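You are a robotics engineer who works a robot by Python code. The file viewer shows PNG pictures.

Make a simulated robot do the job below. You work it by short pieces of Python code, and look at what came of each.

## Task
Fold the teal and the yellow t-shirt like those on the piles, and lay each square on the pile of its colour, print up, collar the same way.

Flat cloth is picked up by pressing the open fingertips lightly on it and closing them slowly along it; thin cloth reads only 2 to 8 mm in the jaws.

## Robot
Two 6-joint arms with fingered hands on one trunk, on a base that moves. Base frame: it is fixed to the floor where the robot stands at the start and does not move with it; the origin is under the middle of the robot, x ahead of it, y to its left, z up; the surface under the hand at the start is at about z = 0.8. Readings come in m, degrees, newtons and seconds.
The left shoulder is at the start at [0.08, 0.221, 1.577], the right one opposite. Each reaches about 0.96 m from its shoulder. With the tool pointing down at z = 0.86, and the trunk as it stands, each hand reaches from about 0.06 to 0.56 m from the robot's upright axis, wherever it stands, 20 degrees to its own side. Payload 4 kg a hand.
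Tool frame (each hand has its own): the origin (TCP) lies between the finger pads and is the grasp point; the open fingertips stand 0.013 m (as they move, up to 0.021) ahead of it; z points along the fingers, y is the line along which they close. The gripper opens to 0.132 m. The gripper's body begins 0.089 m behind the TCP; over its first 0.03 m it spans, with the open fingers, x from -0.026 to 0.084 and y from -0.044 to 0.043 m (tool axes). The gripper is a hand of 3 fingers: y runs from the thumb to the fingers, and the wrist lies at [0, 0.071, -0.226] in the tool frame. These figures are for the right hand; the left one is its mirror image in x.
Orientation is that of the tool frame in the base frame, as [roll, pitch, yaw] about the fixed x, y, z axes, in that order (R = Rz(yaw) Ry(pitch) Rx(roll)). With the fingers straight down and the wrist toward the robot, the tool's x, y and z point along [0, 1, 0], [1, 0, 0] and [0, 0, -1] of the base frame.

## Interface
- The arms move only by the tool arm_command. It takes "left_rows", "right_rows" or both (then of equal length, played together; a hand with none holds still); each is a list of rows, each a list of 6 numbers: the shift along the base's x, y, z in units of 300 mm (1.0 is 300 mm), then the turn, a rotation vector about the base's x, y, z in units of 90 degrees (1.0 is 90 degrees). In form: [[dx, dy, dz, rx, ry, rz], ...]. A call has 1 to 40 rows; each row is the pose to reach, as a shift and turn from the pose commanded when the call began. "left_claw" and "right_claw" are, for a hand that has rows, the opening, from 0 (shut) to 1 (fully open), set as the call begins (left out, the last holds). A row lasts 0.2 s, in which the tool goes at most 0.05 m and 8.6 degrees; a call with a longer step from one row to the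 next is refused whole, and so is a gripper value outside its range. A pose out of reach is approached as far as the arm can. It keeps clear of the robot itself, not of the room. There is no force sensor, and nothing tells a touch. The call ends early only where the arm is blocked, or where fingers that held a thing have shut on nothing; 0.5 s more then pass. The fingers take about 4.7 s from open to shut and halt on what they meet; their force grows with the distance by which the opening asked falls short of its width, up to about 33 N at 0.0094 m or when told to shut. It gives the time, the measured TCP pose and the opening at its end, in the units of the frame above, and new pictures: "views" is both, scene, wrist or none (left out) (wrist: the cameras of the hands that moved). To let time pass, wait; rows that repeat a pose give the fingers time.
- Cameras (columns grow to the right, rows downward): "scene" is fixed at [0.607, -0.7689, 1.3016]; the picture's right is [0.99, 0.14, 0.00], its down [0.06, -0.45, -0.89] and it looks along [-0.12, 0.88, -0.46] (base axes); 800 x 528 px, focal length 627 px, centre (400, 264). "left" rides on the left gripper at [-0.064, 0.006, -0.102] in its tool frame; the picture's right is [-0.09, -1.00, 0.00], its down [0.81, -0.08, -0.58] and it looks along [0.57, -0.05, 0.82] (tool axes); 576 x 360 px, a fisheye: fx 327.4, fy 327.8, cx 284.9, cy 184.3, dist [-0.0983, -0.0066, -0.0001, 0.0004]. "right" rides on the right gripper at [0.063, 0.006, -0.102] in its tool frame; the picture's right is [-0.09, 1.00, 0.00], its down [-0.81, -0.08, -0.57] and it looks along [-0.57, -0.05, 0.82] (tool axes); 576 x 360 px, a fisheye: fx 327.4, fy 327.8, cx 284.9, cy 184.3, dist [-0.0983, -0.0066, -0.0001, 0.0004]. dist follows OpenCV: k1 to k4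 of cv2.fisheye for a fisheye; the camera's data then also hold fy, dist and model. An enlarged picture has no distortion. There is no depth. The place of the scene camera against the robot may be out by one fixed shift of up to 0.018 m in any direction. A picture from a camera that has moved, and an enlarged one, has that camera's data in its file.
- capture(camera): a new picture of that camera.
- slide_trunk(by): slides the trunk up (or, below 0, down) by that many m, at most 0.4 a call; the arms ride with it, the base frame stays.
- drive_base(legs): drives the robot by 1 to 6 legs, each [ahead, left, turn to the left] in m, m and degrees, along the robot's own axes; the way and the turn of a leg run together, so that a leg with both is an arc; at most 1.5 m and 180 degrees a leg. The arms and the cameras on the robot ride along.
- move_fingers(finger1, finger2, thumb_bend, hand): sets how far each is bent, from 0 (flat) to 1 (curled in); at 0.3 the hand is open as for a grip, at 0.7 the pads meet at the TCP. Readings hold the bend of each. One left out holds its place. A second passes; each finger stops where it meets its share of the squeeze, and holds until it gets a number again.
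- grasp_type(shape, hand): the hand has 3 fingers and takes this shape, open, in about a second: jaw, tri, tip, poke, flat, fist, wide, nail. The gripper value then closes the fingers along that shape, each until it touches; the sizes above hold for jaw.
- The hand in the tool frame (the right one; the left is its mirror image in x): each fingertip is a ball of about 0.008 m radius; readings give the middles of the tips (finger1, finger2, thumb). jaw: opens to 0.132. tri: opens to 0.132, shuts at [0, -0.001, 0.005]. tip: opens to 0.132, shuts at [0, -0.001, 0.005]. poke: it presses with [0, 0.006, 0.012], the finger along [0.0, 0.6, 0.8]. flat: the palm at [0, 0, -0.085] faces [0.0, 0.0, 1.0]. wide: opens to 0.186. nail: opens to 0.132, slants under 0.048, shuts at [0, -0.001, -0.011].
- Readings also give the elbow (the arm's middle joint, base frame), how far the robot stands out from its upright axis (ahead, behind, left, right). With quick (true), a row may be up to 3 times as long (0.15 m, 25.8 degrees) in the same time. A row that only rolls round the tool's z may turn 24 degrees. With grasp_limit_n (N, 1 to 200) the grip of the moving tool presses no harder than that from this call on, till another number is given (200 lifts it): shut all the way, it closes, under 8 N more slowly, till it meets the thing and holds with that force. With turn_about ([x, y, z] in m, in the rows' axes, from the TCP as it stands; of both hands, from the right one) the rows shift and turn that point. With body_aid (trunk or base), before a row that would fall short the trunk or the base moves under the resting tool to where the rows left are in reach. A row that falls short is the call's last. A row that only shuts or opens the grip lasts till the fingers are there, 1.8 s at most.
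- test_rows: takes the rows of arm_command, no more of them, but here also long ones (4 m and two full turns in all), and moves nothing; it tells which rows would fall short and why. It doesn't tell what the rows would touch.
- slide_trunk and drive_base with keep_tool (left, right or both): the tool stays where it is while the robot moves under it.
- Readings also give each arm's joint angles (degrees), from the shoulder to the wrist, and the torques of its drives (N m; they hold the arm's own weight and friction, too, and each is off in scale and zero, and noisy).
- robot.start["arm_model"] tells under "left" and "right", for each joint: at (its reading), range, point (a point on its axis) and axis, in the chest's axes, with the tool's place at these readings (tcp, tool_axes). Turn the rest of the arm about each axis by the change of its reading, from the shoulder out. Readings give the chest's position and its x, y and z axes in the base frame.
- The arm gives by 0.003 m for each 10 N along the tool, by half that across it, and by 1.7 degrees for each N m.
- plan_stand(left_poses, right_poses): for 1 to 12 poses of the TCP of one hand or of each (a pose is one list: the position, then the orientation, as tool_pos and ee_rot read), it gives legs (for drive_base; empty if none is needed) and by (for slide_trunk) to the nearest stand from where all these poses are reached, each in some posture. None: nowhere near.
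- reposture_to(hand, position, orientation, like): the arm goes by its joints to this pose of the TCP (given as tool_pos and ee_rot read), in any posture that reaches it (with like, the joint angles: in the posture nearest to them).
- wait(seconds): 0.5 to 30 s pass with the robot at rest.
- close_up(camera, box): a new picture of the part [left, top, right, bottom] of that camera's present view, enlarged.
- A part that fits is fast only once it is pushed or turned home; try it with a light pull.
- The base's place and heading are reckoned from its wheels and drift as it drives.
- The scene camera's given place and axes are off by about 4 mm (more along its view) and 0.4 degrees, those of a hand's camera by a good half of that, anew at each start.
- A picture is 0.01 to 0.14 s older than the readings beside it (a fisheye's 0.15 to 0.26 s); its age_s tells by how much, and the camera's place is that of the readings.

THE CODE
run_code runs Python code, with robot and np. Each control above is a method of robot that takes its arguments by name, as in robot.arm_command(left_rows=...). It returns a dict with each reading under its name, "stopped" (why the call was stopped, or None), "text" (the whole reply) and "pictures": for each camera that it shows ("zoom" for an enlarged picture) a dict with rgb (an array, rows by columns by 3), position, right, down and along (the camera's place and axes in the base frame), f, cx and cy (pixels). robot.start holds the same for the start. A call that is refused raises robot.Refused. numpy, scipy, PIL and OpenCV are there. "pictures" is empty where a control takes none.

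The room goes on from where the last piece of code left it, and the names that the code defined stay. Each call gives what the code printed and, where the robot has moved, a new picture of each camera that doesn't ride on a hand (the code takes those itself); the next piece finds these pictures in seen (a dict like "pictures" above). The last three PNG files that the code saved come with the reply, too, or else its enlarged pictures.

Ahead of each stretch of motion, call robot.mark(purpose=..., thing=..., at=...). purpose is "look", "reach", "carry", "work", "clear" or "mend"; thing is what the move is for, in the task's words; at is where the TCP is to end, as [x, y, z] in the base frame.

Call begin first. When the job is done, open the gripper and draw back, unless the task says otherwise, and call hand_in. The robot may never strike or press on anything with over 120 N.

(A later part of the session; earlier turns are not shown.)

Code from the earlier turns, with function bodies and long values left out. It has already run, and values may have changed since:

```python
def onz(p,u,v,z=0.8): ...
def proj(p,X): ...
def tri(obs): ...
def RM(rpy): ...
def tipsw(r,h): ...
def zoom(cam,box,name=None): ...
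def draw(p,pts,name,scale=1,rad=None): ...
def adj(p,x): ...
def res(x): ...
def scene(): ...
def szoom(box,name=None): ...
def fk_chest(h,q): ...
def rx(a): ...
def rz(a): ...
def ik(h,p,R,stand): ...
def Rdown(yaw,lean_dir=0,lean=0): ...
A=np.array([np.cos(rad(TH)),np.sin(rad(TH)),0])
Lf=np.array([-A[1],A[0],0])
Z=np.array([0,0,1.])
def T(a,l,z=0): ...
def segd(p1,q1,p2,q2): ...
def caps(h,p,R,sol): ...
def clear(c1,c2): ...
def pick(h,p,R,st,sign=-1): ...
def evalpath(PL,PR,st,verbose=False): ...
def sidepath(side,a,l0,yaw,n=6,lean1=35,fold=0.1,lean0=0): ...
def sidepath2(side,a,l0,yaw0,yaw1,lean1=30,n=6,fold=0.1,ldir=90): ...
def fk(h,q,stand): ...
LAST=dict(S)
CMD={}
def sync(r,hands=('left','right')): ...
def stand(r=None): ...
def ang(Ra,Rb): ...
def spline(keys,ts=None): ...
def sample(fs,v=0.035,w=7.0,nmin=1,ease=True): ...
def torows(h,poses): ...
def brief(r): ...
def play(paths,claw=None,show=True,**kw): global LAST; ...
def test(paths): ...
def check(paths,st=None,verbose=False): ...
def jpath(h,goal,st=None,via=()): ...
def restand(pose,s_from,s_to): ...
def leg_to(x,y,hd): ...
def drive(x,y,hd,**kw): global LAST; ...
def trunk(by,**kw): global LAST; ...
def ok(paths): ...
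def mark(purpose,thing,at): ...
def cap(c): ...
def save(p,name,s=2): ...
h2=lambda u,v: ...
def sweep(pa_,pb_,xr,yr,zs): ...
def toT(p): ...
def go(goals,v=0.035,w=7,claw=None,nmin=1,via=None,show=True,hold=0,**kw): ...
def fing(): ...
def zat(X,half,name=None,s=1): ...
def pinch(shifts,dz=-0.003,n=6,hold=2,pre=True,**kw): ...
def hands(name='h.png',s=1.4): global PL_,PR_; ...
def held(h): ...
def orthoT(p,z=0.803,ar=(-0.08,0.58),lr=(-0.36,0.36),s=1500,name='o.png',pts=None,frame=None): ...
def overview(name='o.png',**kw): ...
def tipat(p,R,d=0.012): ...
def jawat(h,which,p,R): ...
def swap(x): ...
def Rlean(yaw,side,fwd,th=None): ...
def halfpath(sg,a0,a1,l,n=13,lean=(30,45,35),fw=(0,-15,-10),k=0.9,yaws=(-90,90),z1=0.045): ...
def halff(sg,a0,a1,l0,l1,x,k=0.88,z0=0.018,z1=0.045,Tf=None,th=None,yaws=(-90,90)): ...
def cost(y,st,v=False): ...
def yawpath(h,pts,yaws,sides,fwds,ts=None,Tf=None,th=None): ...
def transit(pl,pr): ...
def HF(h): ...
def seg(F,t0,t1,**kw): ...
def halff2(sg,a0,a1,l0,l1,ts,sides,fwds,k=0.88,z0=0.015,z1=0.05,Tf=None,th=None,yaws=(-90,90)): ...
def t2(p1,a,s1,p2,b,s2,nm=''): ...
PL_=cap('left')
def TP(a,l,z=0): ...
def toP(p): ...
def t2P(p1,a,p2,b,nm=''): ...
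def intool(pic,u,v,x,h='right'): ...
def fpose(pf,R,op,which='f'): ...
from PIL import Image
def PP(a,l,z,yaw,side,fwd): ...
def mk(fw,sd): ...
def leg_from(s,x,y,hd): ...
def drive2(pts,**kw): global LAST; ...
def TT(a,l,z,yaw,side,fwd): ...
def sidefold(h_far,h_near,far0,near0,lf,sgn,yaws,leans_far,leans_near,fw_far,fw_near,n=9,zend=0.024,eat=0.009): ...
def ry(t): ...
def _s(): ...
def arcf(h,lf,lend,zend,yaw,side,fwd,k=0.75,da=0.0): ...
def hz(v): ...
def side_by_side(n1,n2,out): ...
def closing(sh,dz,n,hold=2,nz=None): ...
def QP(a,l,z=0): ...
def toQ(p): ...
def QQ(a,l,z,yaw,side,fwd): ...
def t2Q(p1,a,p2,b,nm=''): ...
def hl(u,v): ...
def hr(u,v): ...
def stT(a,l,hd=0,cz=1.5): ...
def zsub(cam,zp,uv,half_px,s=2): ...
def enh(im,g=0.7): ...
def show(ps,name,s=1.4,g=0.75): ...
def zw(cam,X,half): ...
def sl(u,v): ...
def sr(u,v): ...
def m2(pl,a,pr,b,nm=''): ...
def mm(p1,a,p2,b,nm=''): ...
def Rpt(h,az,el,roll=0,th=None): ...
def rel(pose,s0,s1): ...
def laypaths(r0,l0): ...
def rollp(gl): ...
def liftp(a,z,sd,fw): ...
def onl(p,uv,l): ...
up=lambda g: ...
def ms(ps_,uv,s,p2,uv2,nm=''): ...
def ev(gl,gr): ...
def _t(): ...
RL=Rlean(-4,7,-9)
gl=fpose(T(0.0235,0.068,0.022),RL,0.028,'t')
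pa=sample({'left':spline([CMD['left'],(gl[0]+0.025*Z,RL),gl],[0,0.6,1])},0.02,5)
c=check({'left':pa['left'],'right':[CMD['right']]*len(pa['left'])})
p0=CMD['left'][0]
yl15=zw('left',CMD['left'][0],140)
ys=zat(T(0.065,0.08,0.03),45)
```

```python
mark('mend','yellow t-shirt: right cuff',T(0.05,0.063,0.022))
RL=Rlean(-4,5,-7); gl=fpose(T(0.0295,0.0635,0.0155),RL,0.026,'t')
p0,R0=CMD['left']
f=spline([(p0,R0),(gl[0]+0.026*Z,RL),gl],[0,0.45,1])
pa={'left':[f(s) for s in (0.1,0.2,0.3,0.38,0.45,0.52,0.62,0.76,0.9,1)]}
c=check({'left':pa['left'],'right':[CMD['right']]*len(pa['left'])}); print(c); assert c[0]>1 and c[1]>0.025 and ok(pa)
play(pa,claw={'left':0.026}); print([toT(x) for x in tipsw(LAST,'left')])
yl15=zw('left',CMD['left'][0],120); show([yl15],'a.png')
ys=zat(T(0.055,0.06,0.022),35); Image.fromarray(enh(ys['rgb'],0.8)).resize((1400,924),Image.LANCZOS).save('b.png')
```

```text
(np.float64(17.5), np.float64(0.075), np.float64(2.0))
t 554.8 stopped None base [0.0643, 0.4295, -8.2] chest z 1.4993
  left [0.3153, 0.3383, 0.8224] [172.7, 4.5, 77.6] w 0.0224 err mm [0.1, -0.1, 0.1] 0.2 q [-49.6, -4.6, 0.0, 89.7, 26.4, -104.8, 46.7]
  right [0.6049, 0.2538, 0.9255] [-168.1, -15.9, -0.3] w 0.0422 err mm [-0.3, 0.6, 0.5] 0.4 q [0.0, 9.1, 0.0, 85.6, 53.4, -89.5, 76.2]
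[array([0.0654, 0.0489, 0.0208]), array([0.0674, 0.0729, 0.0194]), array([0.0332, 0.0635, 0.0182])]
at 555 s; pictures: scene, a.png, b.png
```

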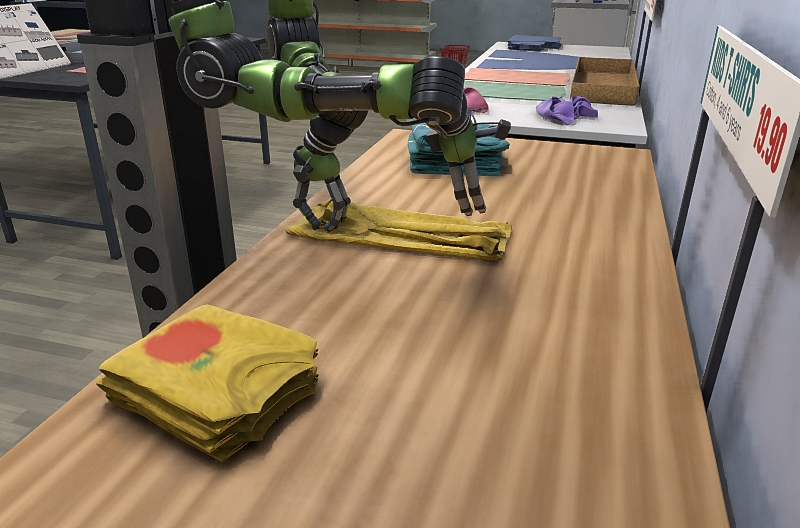

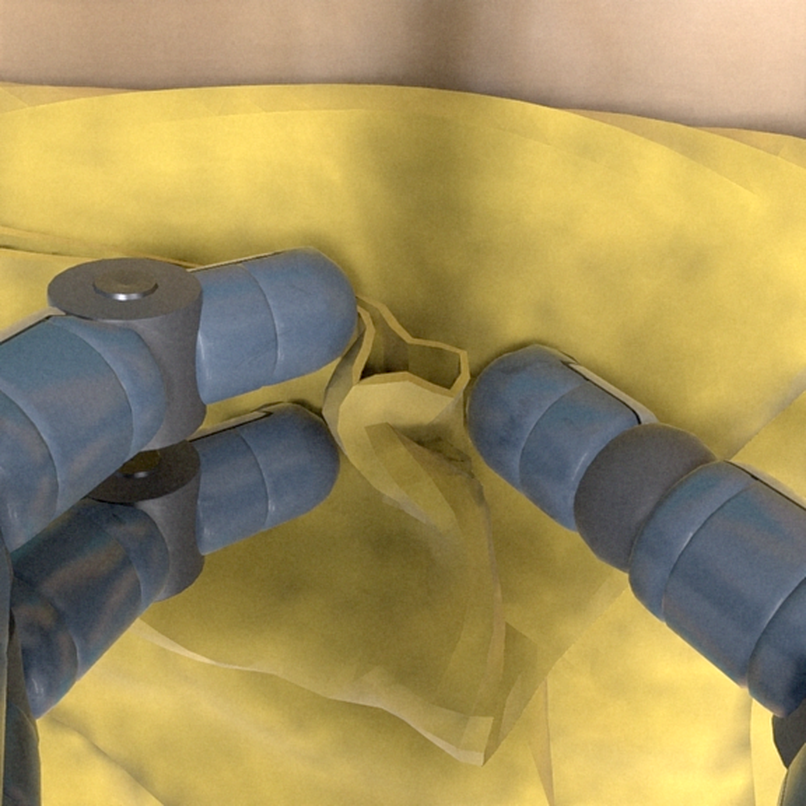

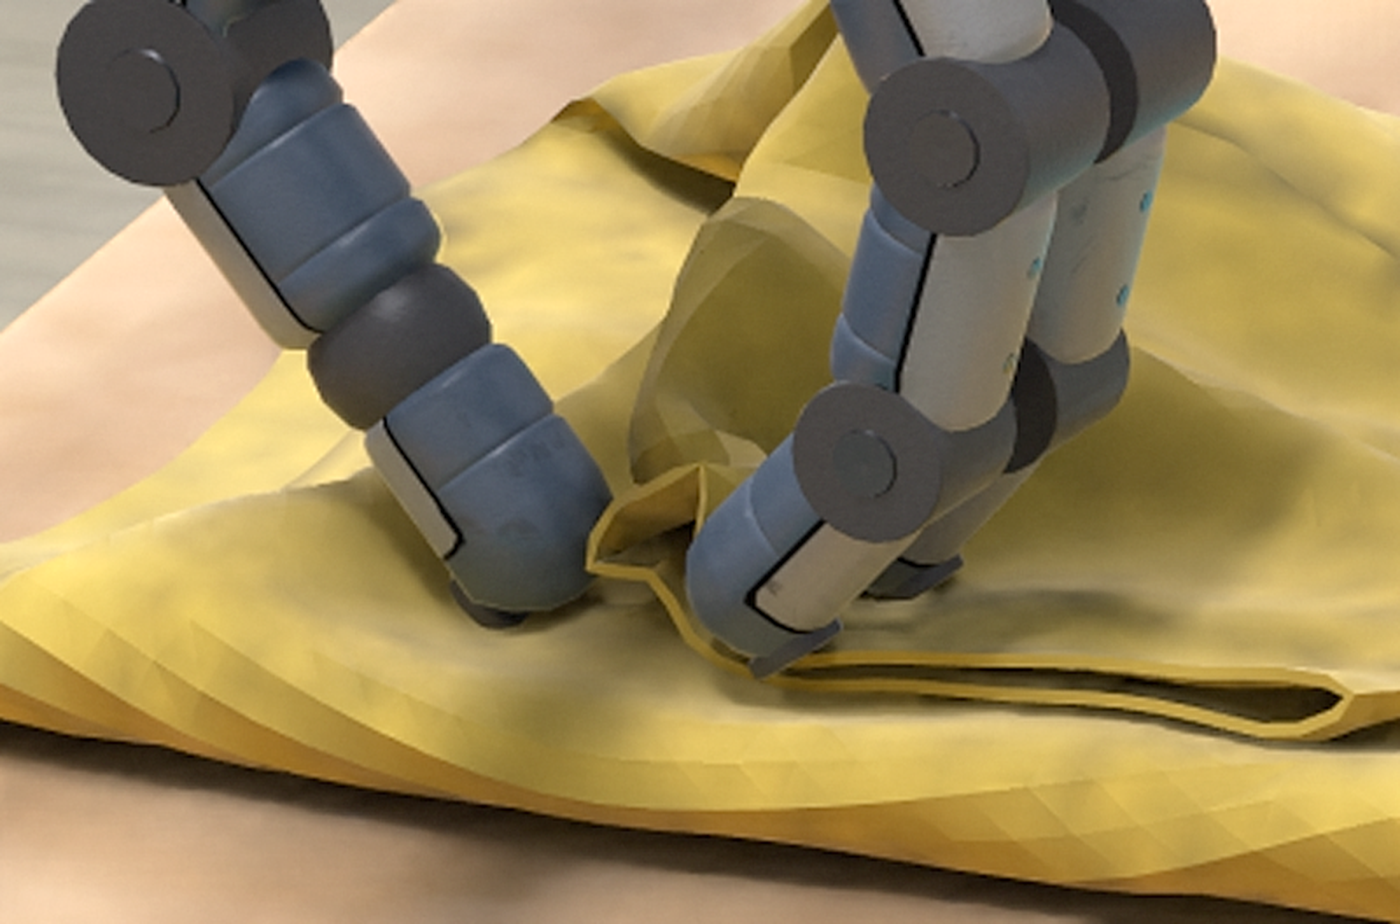

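```python
closing({'left':0.002*Lf},0.0,4,hold=1)
print(held('left')); assert held('left')>0.005
mark('work','yellow t-shirt: draw the right sleeve flat',T(0.054,0.15,0.036))
fl=yawpath('left',[CMD['left'][0],T(0.05,0.078,0.052),T(0.052,0.115,0.062),T(0.054,0.148,0.038)],[-4,-6,-10,-14],[5,11,16,18],[-7,-13,-17,-18])
pa=sample({'left':fl},0.02,6)
c=check({'left':pa['left'],'right':[CMD['right']]*len(pa['left'])}); print(c); assert c[0]>1 and c[1]>0.025 and ok(pa)
play(pa); print(held('left'))
hands()
ys=zat(T(0.07,0.11,0.02),60); Image.fromarray(enh(ys['rgb'],0.8)).resize((1400,924),Image.LANCZOS).save('b.png')
```

```text
t 556.7 stopped None base [0.0643, 0.4295, -8.2] chest z 1.4993
  left [0.3155, 0.3402, 0.8228] [172.7, 4.5, 77.6] w 0.011 err mm [0.0, -0.2, 0.5] 0.2 q [-49.4, -4.9, 0.0, 90.0, 26.4, -104.9, 46.5]
  right [0.6049, 0.2538, 0.9256] [-168.1, -15.9, -0.3] w 0.0422 err mm [-0.3, 0.6, 0.6] 0.4 q [0.0, 9.1, 0.0, 85.6, 53.4, -89.5, 76.2]
0.011
(np.float64(22.5), np.float64(0.091), np.float64(6.8))
t 558.6 stopped None base [0.0643, 0.4295, -8.2] chest z 1.4993
  left [0.3307, 0.4224, 0.8385] [157.8, 13.1, 65.0] w 0.0095 err mm [-0.0, -0.2, 0.5] 0.4 q [-37.0, -22.8, 0.0, 107.3, 18.0, -96.9, 18.6]
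  right [0.605, 0.2541, 0.9256] [-168.1, -15.9, -0.3] w 0.0422 err mm [-0.2, 0.9, 0.6] 0.4 q [0.0, 9.1, 0.0, 85.5, 53.4, -89.5, 76.2]
0.0112
at 559 s; pictures: scene, h.png, b.png
```

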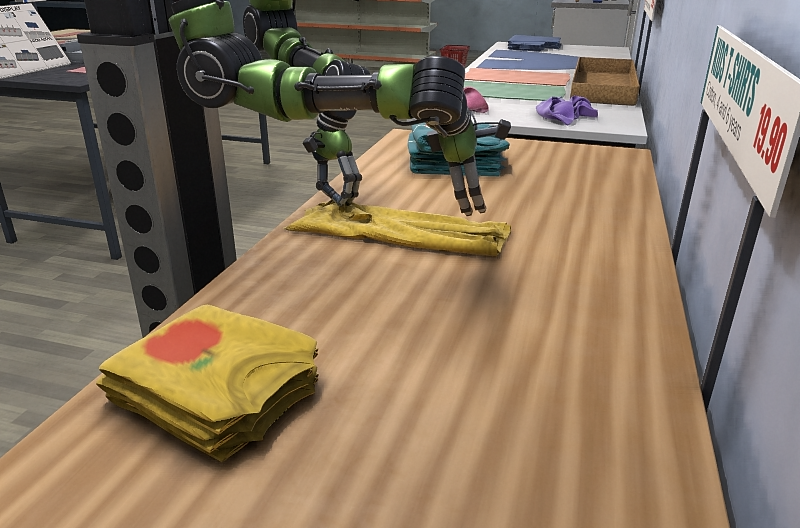

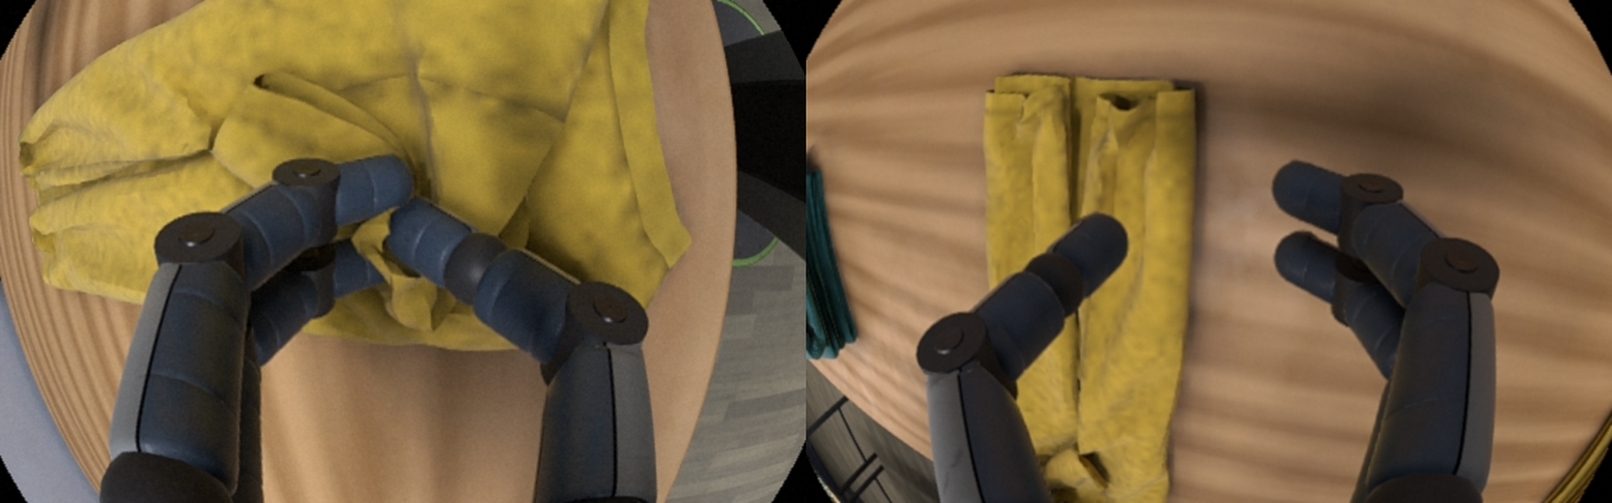

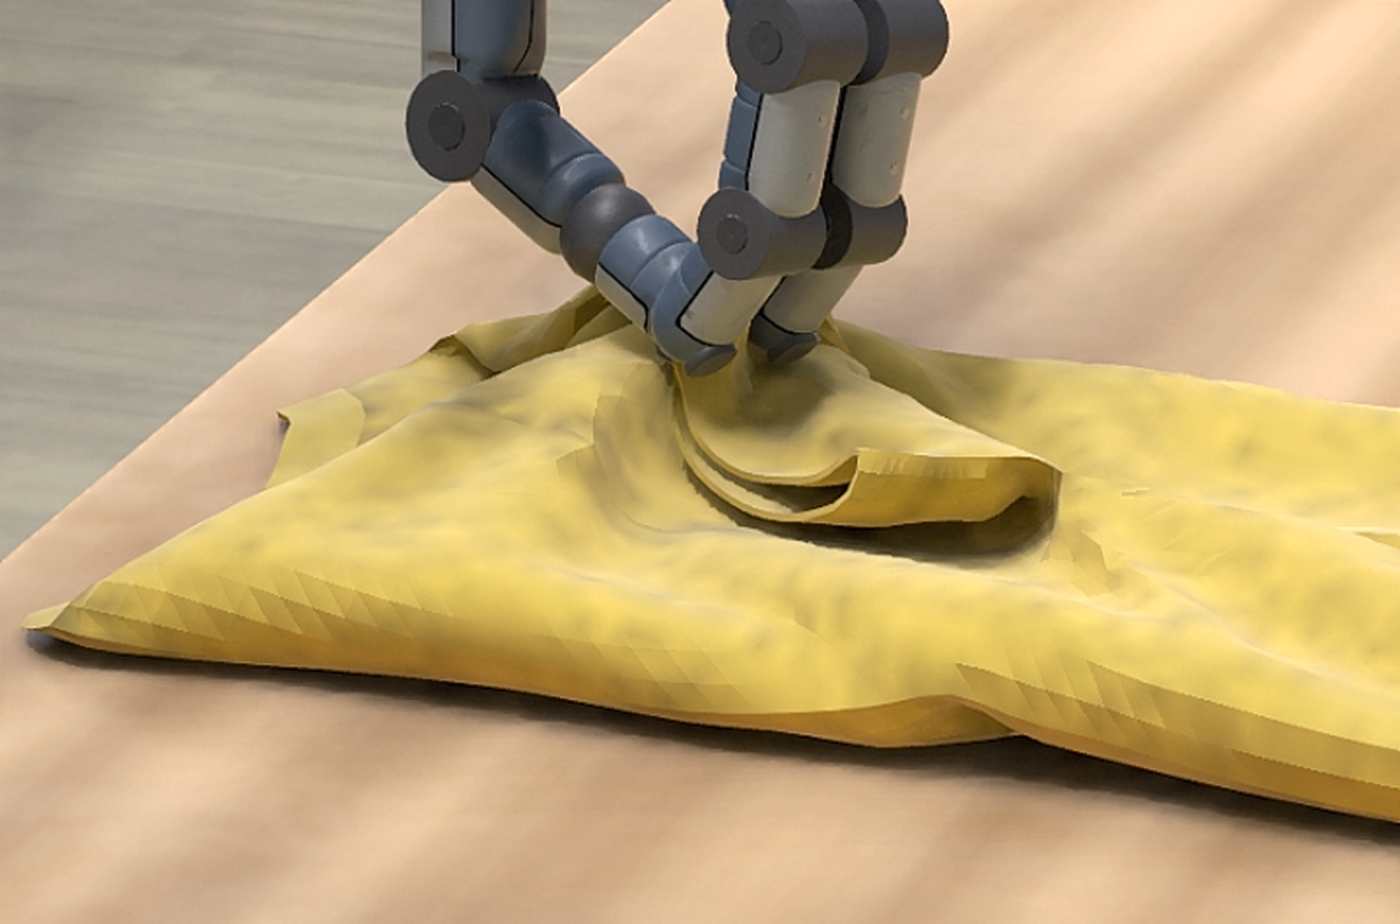

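```python
ys=zat(T(0.17,0.08,0.0),135); Image.fromarray(enh(ys['rgb'],0.8)).resize((1600,1056),Image.LANCZOS).save('a.png')
I1=orthoT(PL_,0.812,(-0.08,0.24),(-0.02,0.24),2400,None); I2=orthoT(PR_,0.81,(0.12,0.44),(-0.02,0.24),2400,None)
Image.fromarray(np.hstack([np.array(I1),np.array(I2)])).save('b.png')
yr16=zw('right',T(0.36,0.11,0.012),75); yl16=zw('left',CMD['left'][0],130); show([yl16,yr16],'c.png')
```

```text
at 559 s; pictures: a.png, b.png, c.png
```

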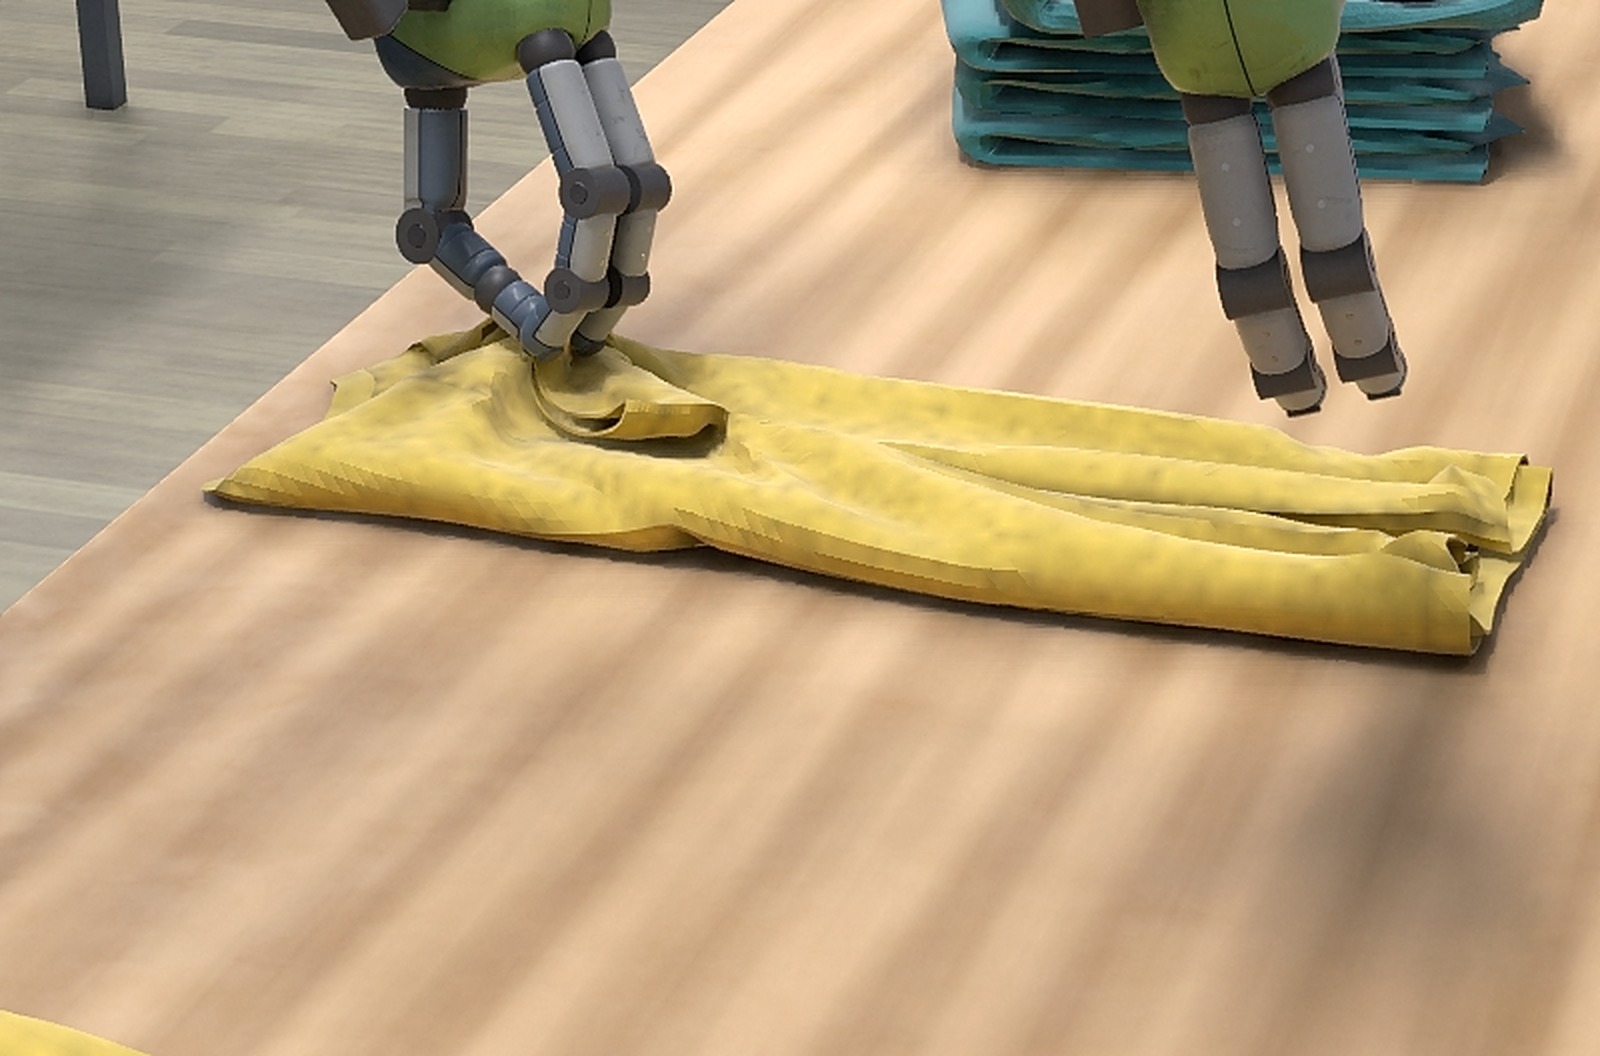

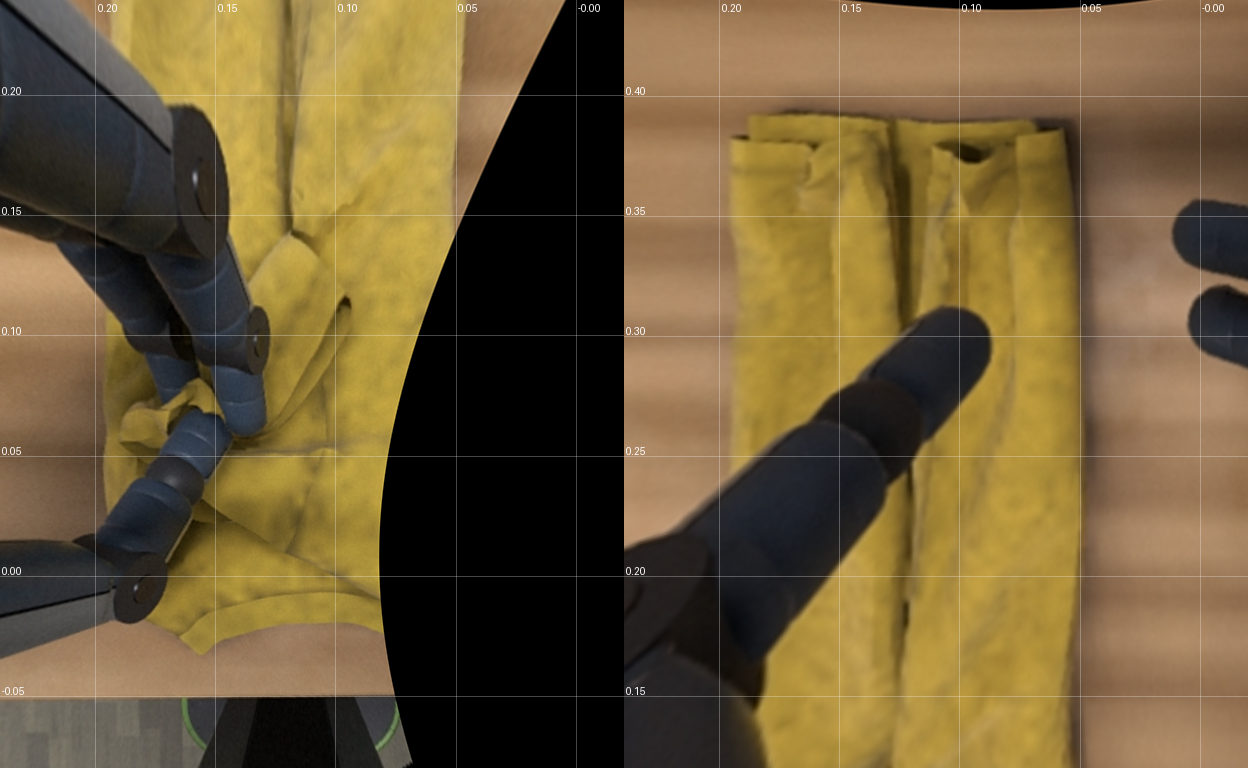

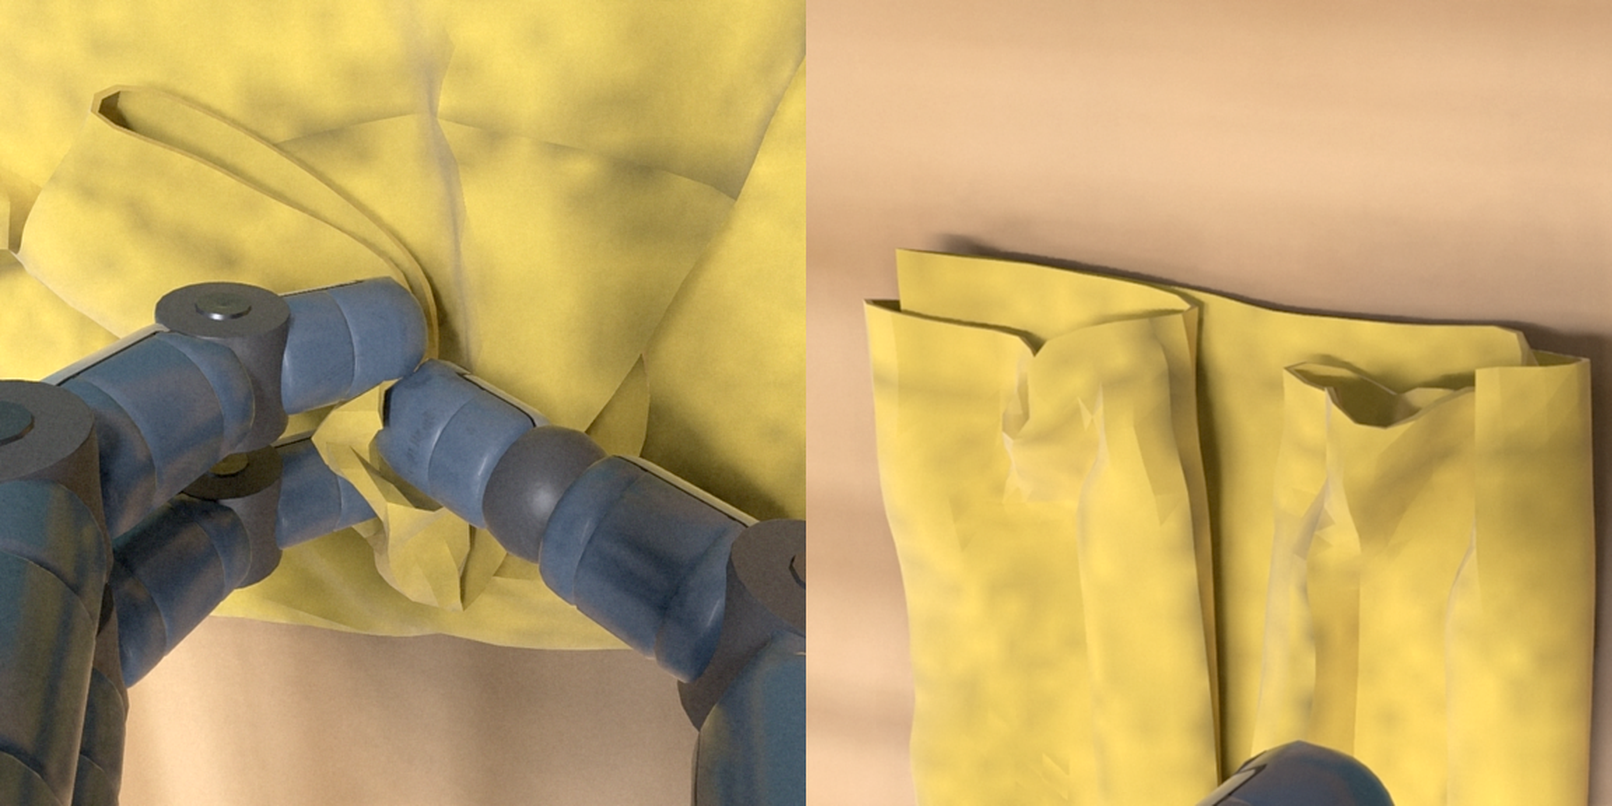

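```python
mark('mend','yellow t-shirt: right hem corner',T(0.362,0.10,0.02))
RR=Rlean(-88,6,-6); gr=fpose(T(0.361,0.1185,0.0135),RR,0.024,'t')
pa=sample({'right':spline([CMD['right'],(gr[0]+0.05*Z-0.012*Lf,Rlean(-86,0,-9)),(gr[0]+0.022*Z,RR)],[0,0.7,1])},0.03,6)
c=check({'right':pa['right'],'left':[CMD['left']]*len(pa['right'])}); print(c); assert c[0]>1 and c[1]>0.025 and ok(pa)
play(pa,claw={'right':0.024})
yr16=zw('right',T(0.365,0.10,0.015),110); show([yr16],'a.png')
for uv in []: pass
ys3=zat(T(0.36,0.10,0.02),40); Image.fromarray(enh(ys3['rgb'],0.8)).resize((1400,924),Image.LANCZOS).save('c.png')
print([ (proj(yr16,x+np.array([0,0,-0.022]))*1.4).round() for x in tipsw(LAST,'right')])
```

```text
(np.float64(39.4), np.float64(0.134), np.float64(6.5))
t 560.5 stopped None base [0.0643, 0.4295, -8.2] chest z 1.4993
  left [0.3301, 0.4227, 0.8382] [157.8, 13.0, 65.1] w 0.0095 err mm [-0.6, 0.1, 0.2] 0.2 q [-37.2, -22.9, 0.0, 107.3, 18.0, -96.8, 18.8]
  right [0.6277, 0.33, 0.8427] [173.8, -5.7, -6.2] w 0.0236 err mm [0.2, 1.2, 1.0] 0.2 q [-18.1, 19.6, 0.0, 62.5, 33.0, -69.9, 96.0]
[array([568., 379.]), array([566., 533.]), array([280., 486.])]
at 561 s; pictures: scene, a.png, c.png
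```

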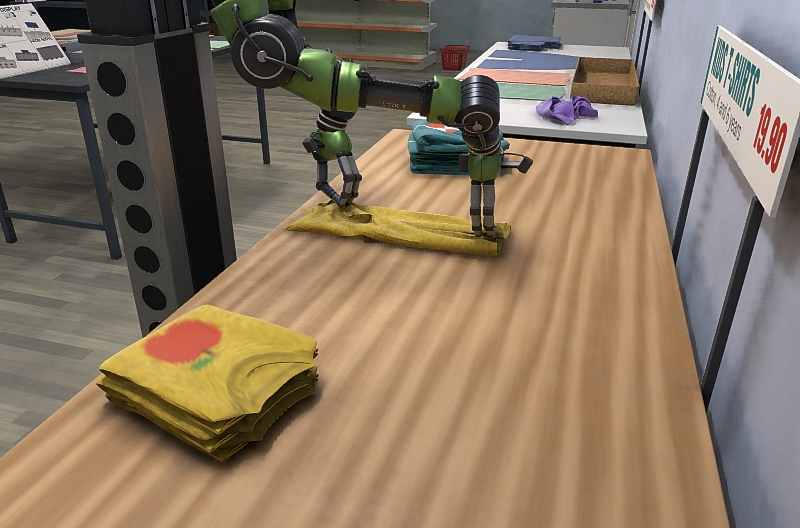

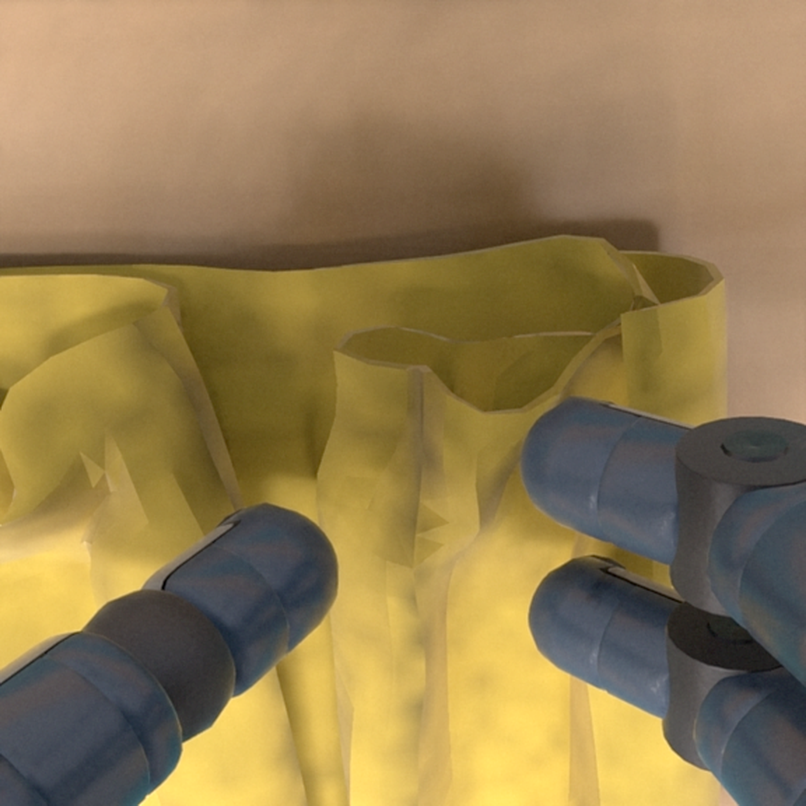

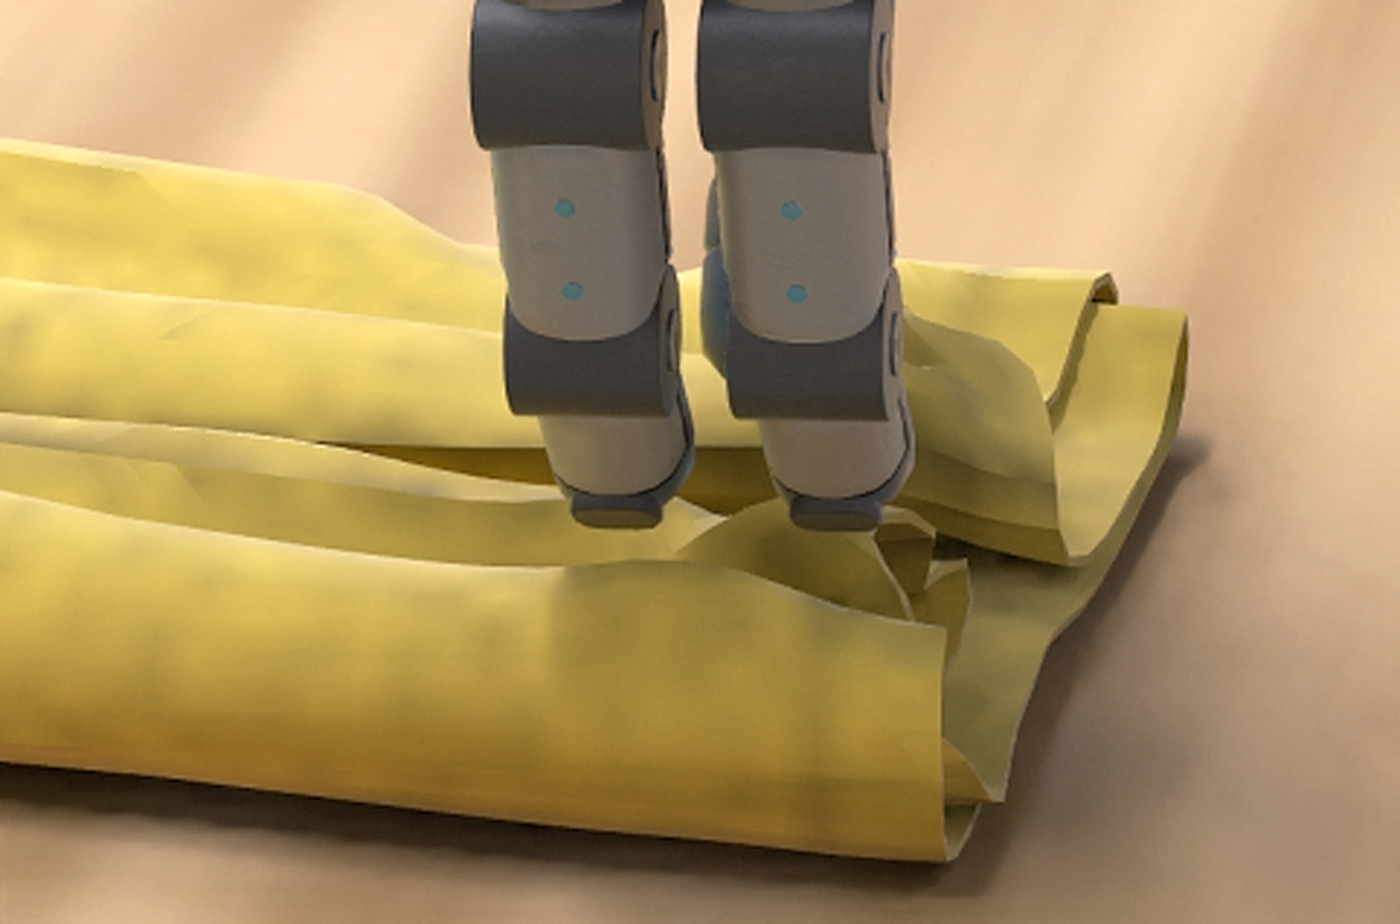

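```python
def openp(r0,yw=10,sd=2,fw=-12,le=-0.108):
    fl=yawpath('left',[CMD['left'][0],T(0.055,0.09,0.10),T(0.06,-0.01,0.115),T(0.068,-0.08,0.075),T(0.072,le,0.026)],[-14,-8,0,yw*0.7,yw],[18,18,12,sd+3,sd],[-18,-20,-18,-14,fw],ts=[0,0.28,0.58,0.82,1])
    fr=yawpath('right',[r0[0],T(0.363,0.088,0.045),T(0.365,0.045,0.056),T(0.367,0.012,0.046),T(0.368,0.002,0.036)],[-88,-88,-89,-90,-90],[6,2,-10,-22,-26],[-6,-8,-8,-7,-6],ts=[0,0.28,0.58,0.82,1])
    return sample({'left':fl,'right':fr},0.026,6)
r0=(gr[0]+0.004*Lf,RR)
for a in [(10,2,-12),(20,6,-12),(25,0,-10),(0,6,-16)]: print(a,check(openp(r0,*a)))
```

```text
(10, 2, -12) (np.float64(18.0), np.float64(-0.041), np.float64(8.5))
(20, 6, -12) (np.float64(19.0), np.float64(-0.015), np.float64(7.6))
(25, 0, -10) (np.float64(17.9), np.float64(-0.035), np.float64(8.3))
(0, 6, -16) (np.float64(18.6), np.float64(-0.034), np.float64(7.7))
at 561 s; pictures: none, as the robot has not moved
```

```python
st=stand()
for yw in (0,20,35):
    for sd in (15,25,35):
        print(yw,sd,[ev(TT(0.07,-0.108,0.026,yw,sd,fw),TT(0.368,0.002,0.036,-90,sr_,fr_)) for fw,sr_,fr_ in ((-12,-26,-6),(-12,-36,-4),(-24,-36,-4))])
```

```text
0 15 [(35.3, 0.005), (11.9, 0.046), (11.9, 0.064)]
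0 25 [(35.3, 0.042), (11.9, 0.081), (11.9, 0.096)]
0 35 [(35.3, 0.081), (11.9, 0.118), (11.9, 0.133)]
20 15 [(35.3, 0.028), (11.9, 0.068), (11.9, 0.084)]
20 25 [(35.3, 0.066), (11.9, 0.104), (11.9, 0.119)]
20 35 [(35.3, 0.101), (11.9, 0.135), (11.9, 0.152)]
35 15 [(35.3, 0.045), (11.9, 0.086), (11.9, 0.1)]
35 25 [(35.3, 0.083), (11.9, 0.122), (11.9, 0.137)]
35 35 [(35.3, 0.097), (11.9, 0.129), (11.9, 0.144)]
at 561 s; pictures: none, as the robot has not moved
```

```python
go({'right':gr},v=0.012,show=False)
closing({'right':0.004*Lf},-0.001,6,hold=1,nz=2)
print(held('right'),held('left')); assert held('right')>0.006
def openp(r0):
    fl=yawpath('left',[CMD['left'][0],T(0.055,0.09,0.10),T(0.06,-0.01,0.112),T(0.068,-0.078,0.072),T(0.072,-0.105,0.027)],[-14,-8,3,13,18],[18,20,22,22,20],[-18,-20,-18,-16,-14],ts=[0,0.28,0.58,0.82,1])
    fr=yawpath('right',[r0[0],T(0.363,0.088,0.045),T(0.365,0.045,0.056),T(0.367,0.012,0.046),T(0.368,0.002,0.036)],[-88,-88,-89,-90,-90],[6,-1,-15,-27,-32],[-6,-7,-7,-6,-5],ts=[0,0.28,0.58,0.82,1])
    return sample({'left':fl,'right':fr},0.026,6)
pa=openp(CMD['right']); c=check(pa); print(c); assert c[0]>1 and c[1]>0.025 and ok(pa)
mark('mend','yellow t-shirt: open the right side again',pa['left'][-1][0])
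play({h:pa[h][:3] for h in pa},show=False); print(held('right'),held('left'))
ys3=zat(T(0.36,0.10,0.02),40); Image.fromarray(enh(ys3['rgb'],0.8)).resize((1400,924),Image.LANCZOS).save('c.png')
```

```text
t 564.8 stopped None base [0.0643, 0.4295, -8.2] chest z 1.4993
  left [0.3301, 0.4227, 0.8381] [157.8, 13.0, 65.1] w 0.0095 err mm [-0.6, 0.1, 0.1] 0.2 q [-37.2, -22.9, 0.0, 107.3, 18.0, -96.8, 18.8]
  right [0.6283, 0.3339, 0.8198] [173.8, -5.6, -6.2] w 0.0 err mm [0.2, 1.1, 1.1] 0.3 q [-18.5, 21.3, 0.0, 56.0, 34.0, -65.7, 93.4]
0.0072 0.0112
(np.float64(24.8), np.float64(0.041), np.float64(6.9))
0.0072 0.0112
at 566 s; pictures: scene, c.png
```

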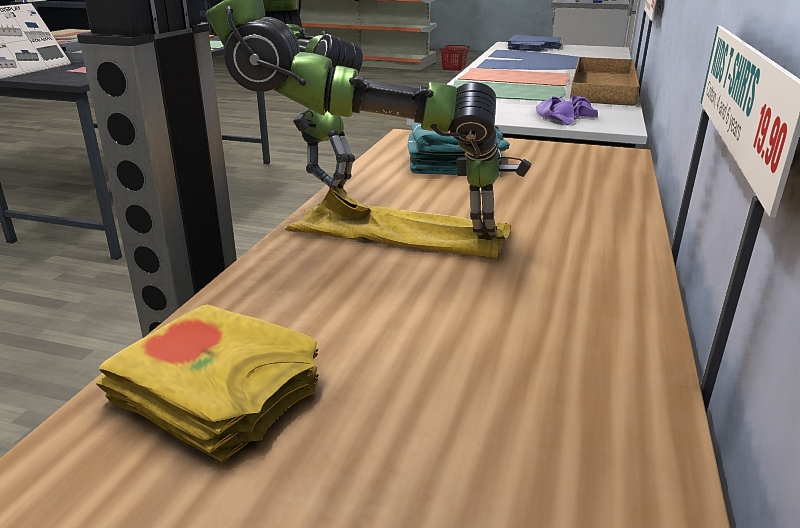

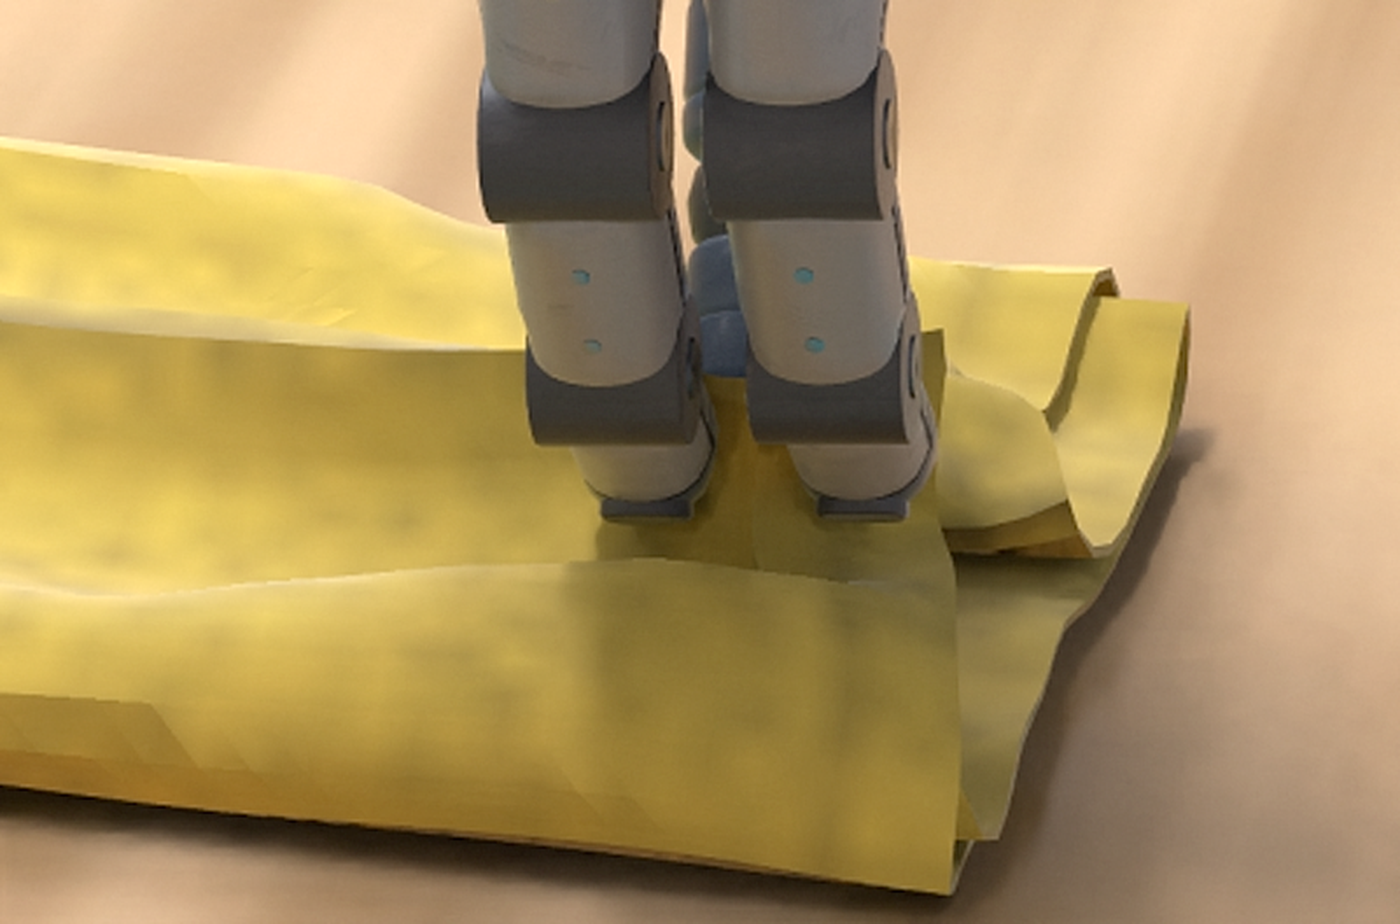

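```python
play({h:pa[h][3:] for h in pa}); print(held('right'),held('left'))
hands(); ys=zat(T(0.17,0.04,0.0),140); Image.fromarray(enh(ys['rgb'],0.8)).resize((1600,1056),Image.LANCZOS).save('a.png')
```

```text
t 569.3 stopped None base [0.0643, 0.4295, -8.2] chest z 1.4993
  left [0.3116, 0.1694, 0.8271] [172.3, 23.5, 98.0] w 0.0091 err mm [-0.4, -0.3, 0.1] 0.3 q [-58.2, 5.4, 0.0, 76.2, 39.1, -72.7, 58.5]
  right [0.6201, 0.2331, 0.8359] [-147.7, -4.7, -9.8] w 0.0 err mm [-0.3, 0.3, -0.1] 0.3 q [8.9, 26.3, 0.0, 36.6, 71.6, -87.1, 57.4]
0.0072 0.0112
at 569 s; pictures: scene, h.png, a.png
```

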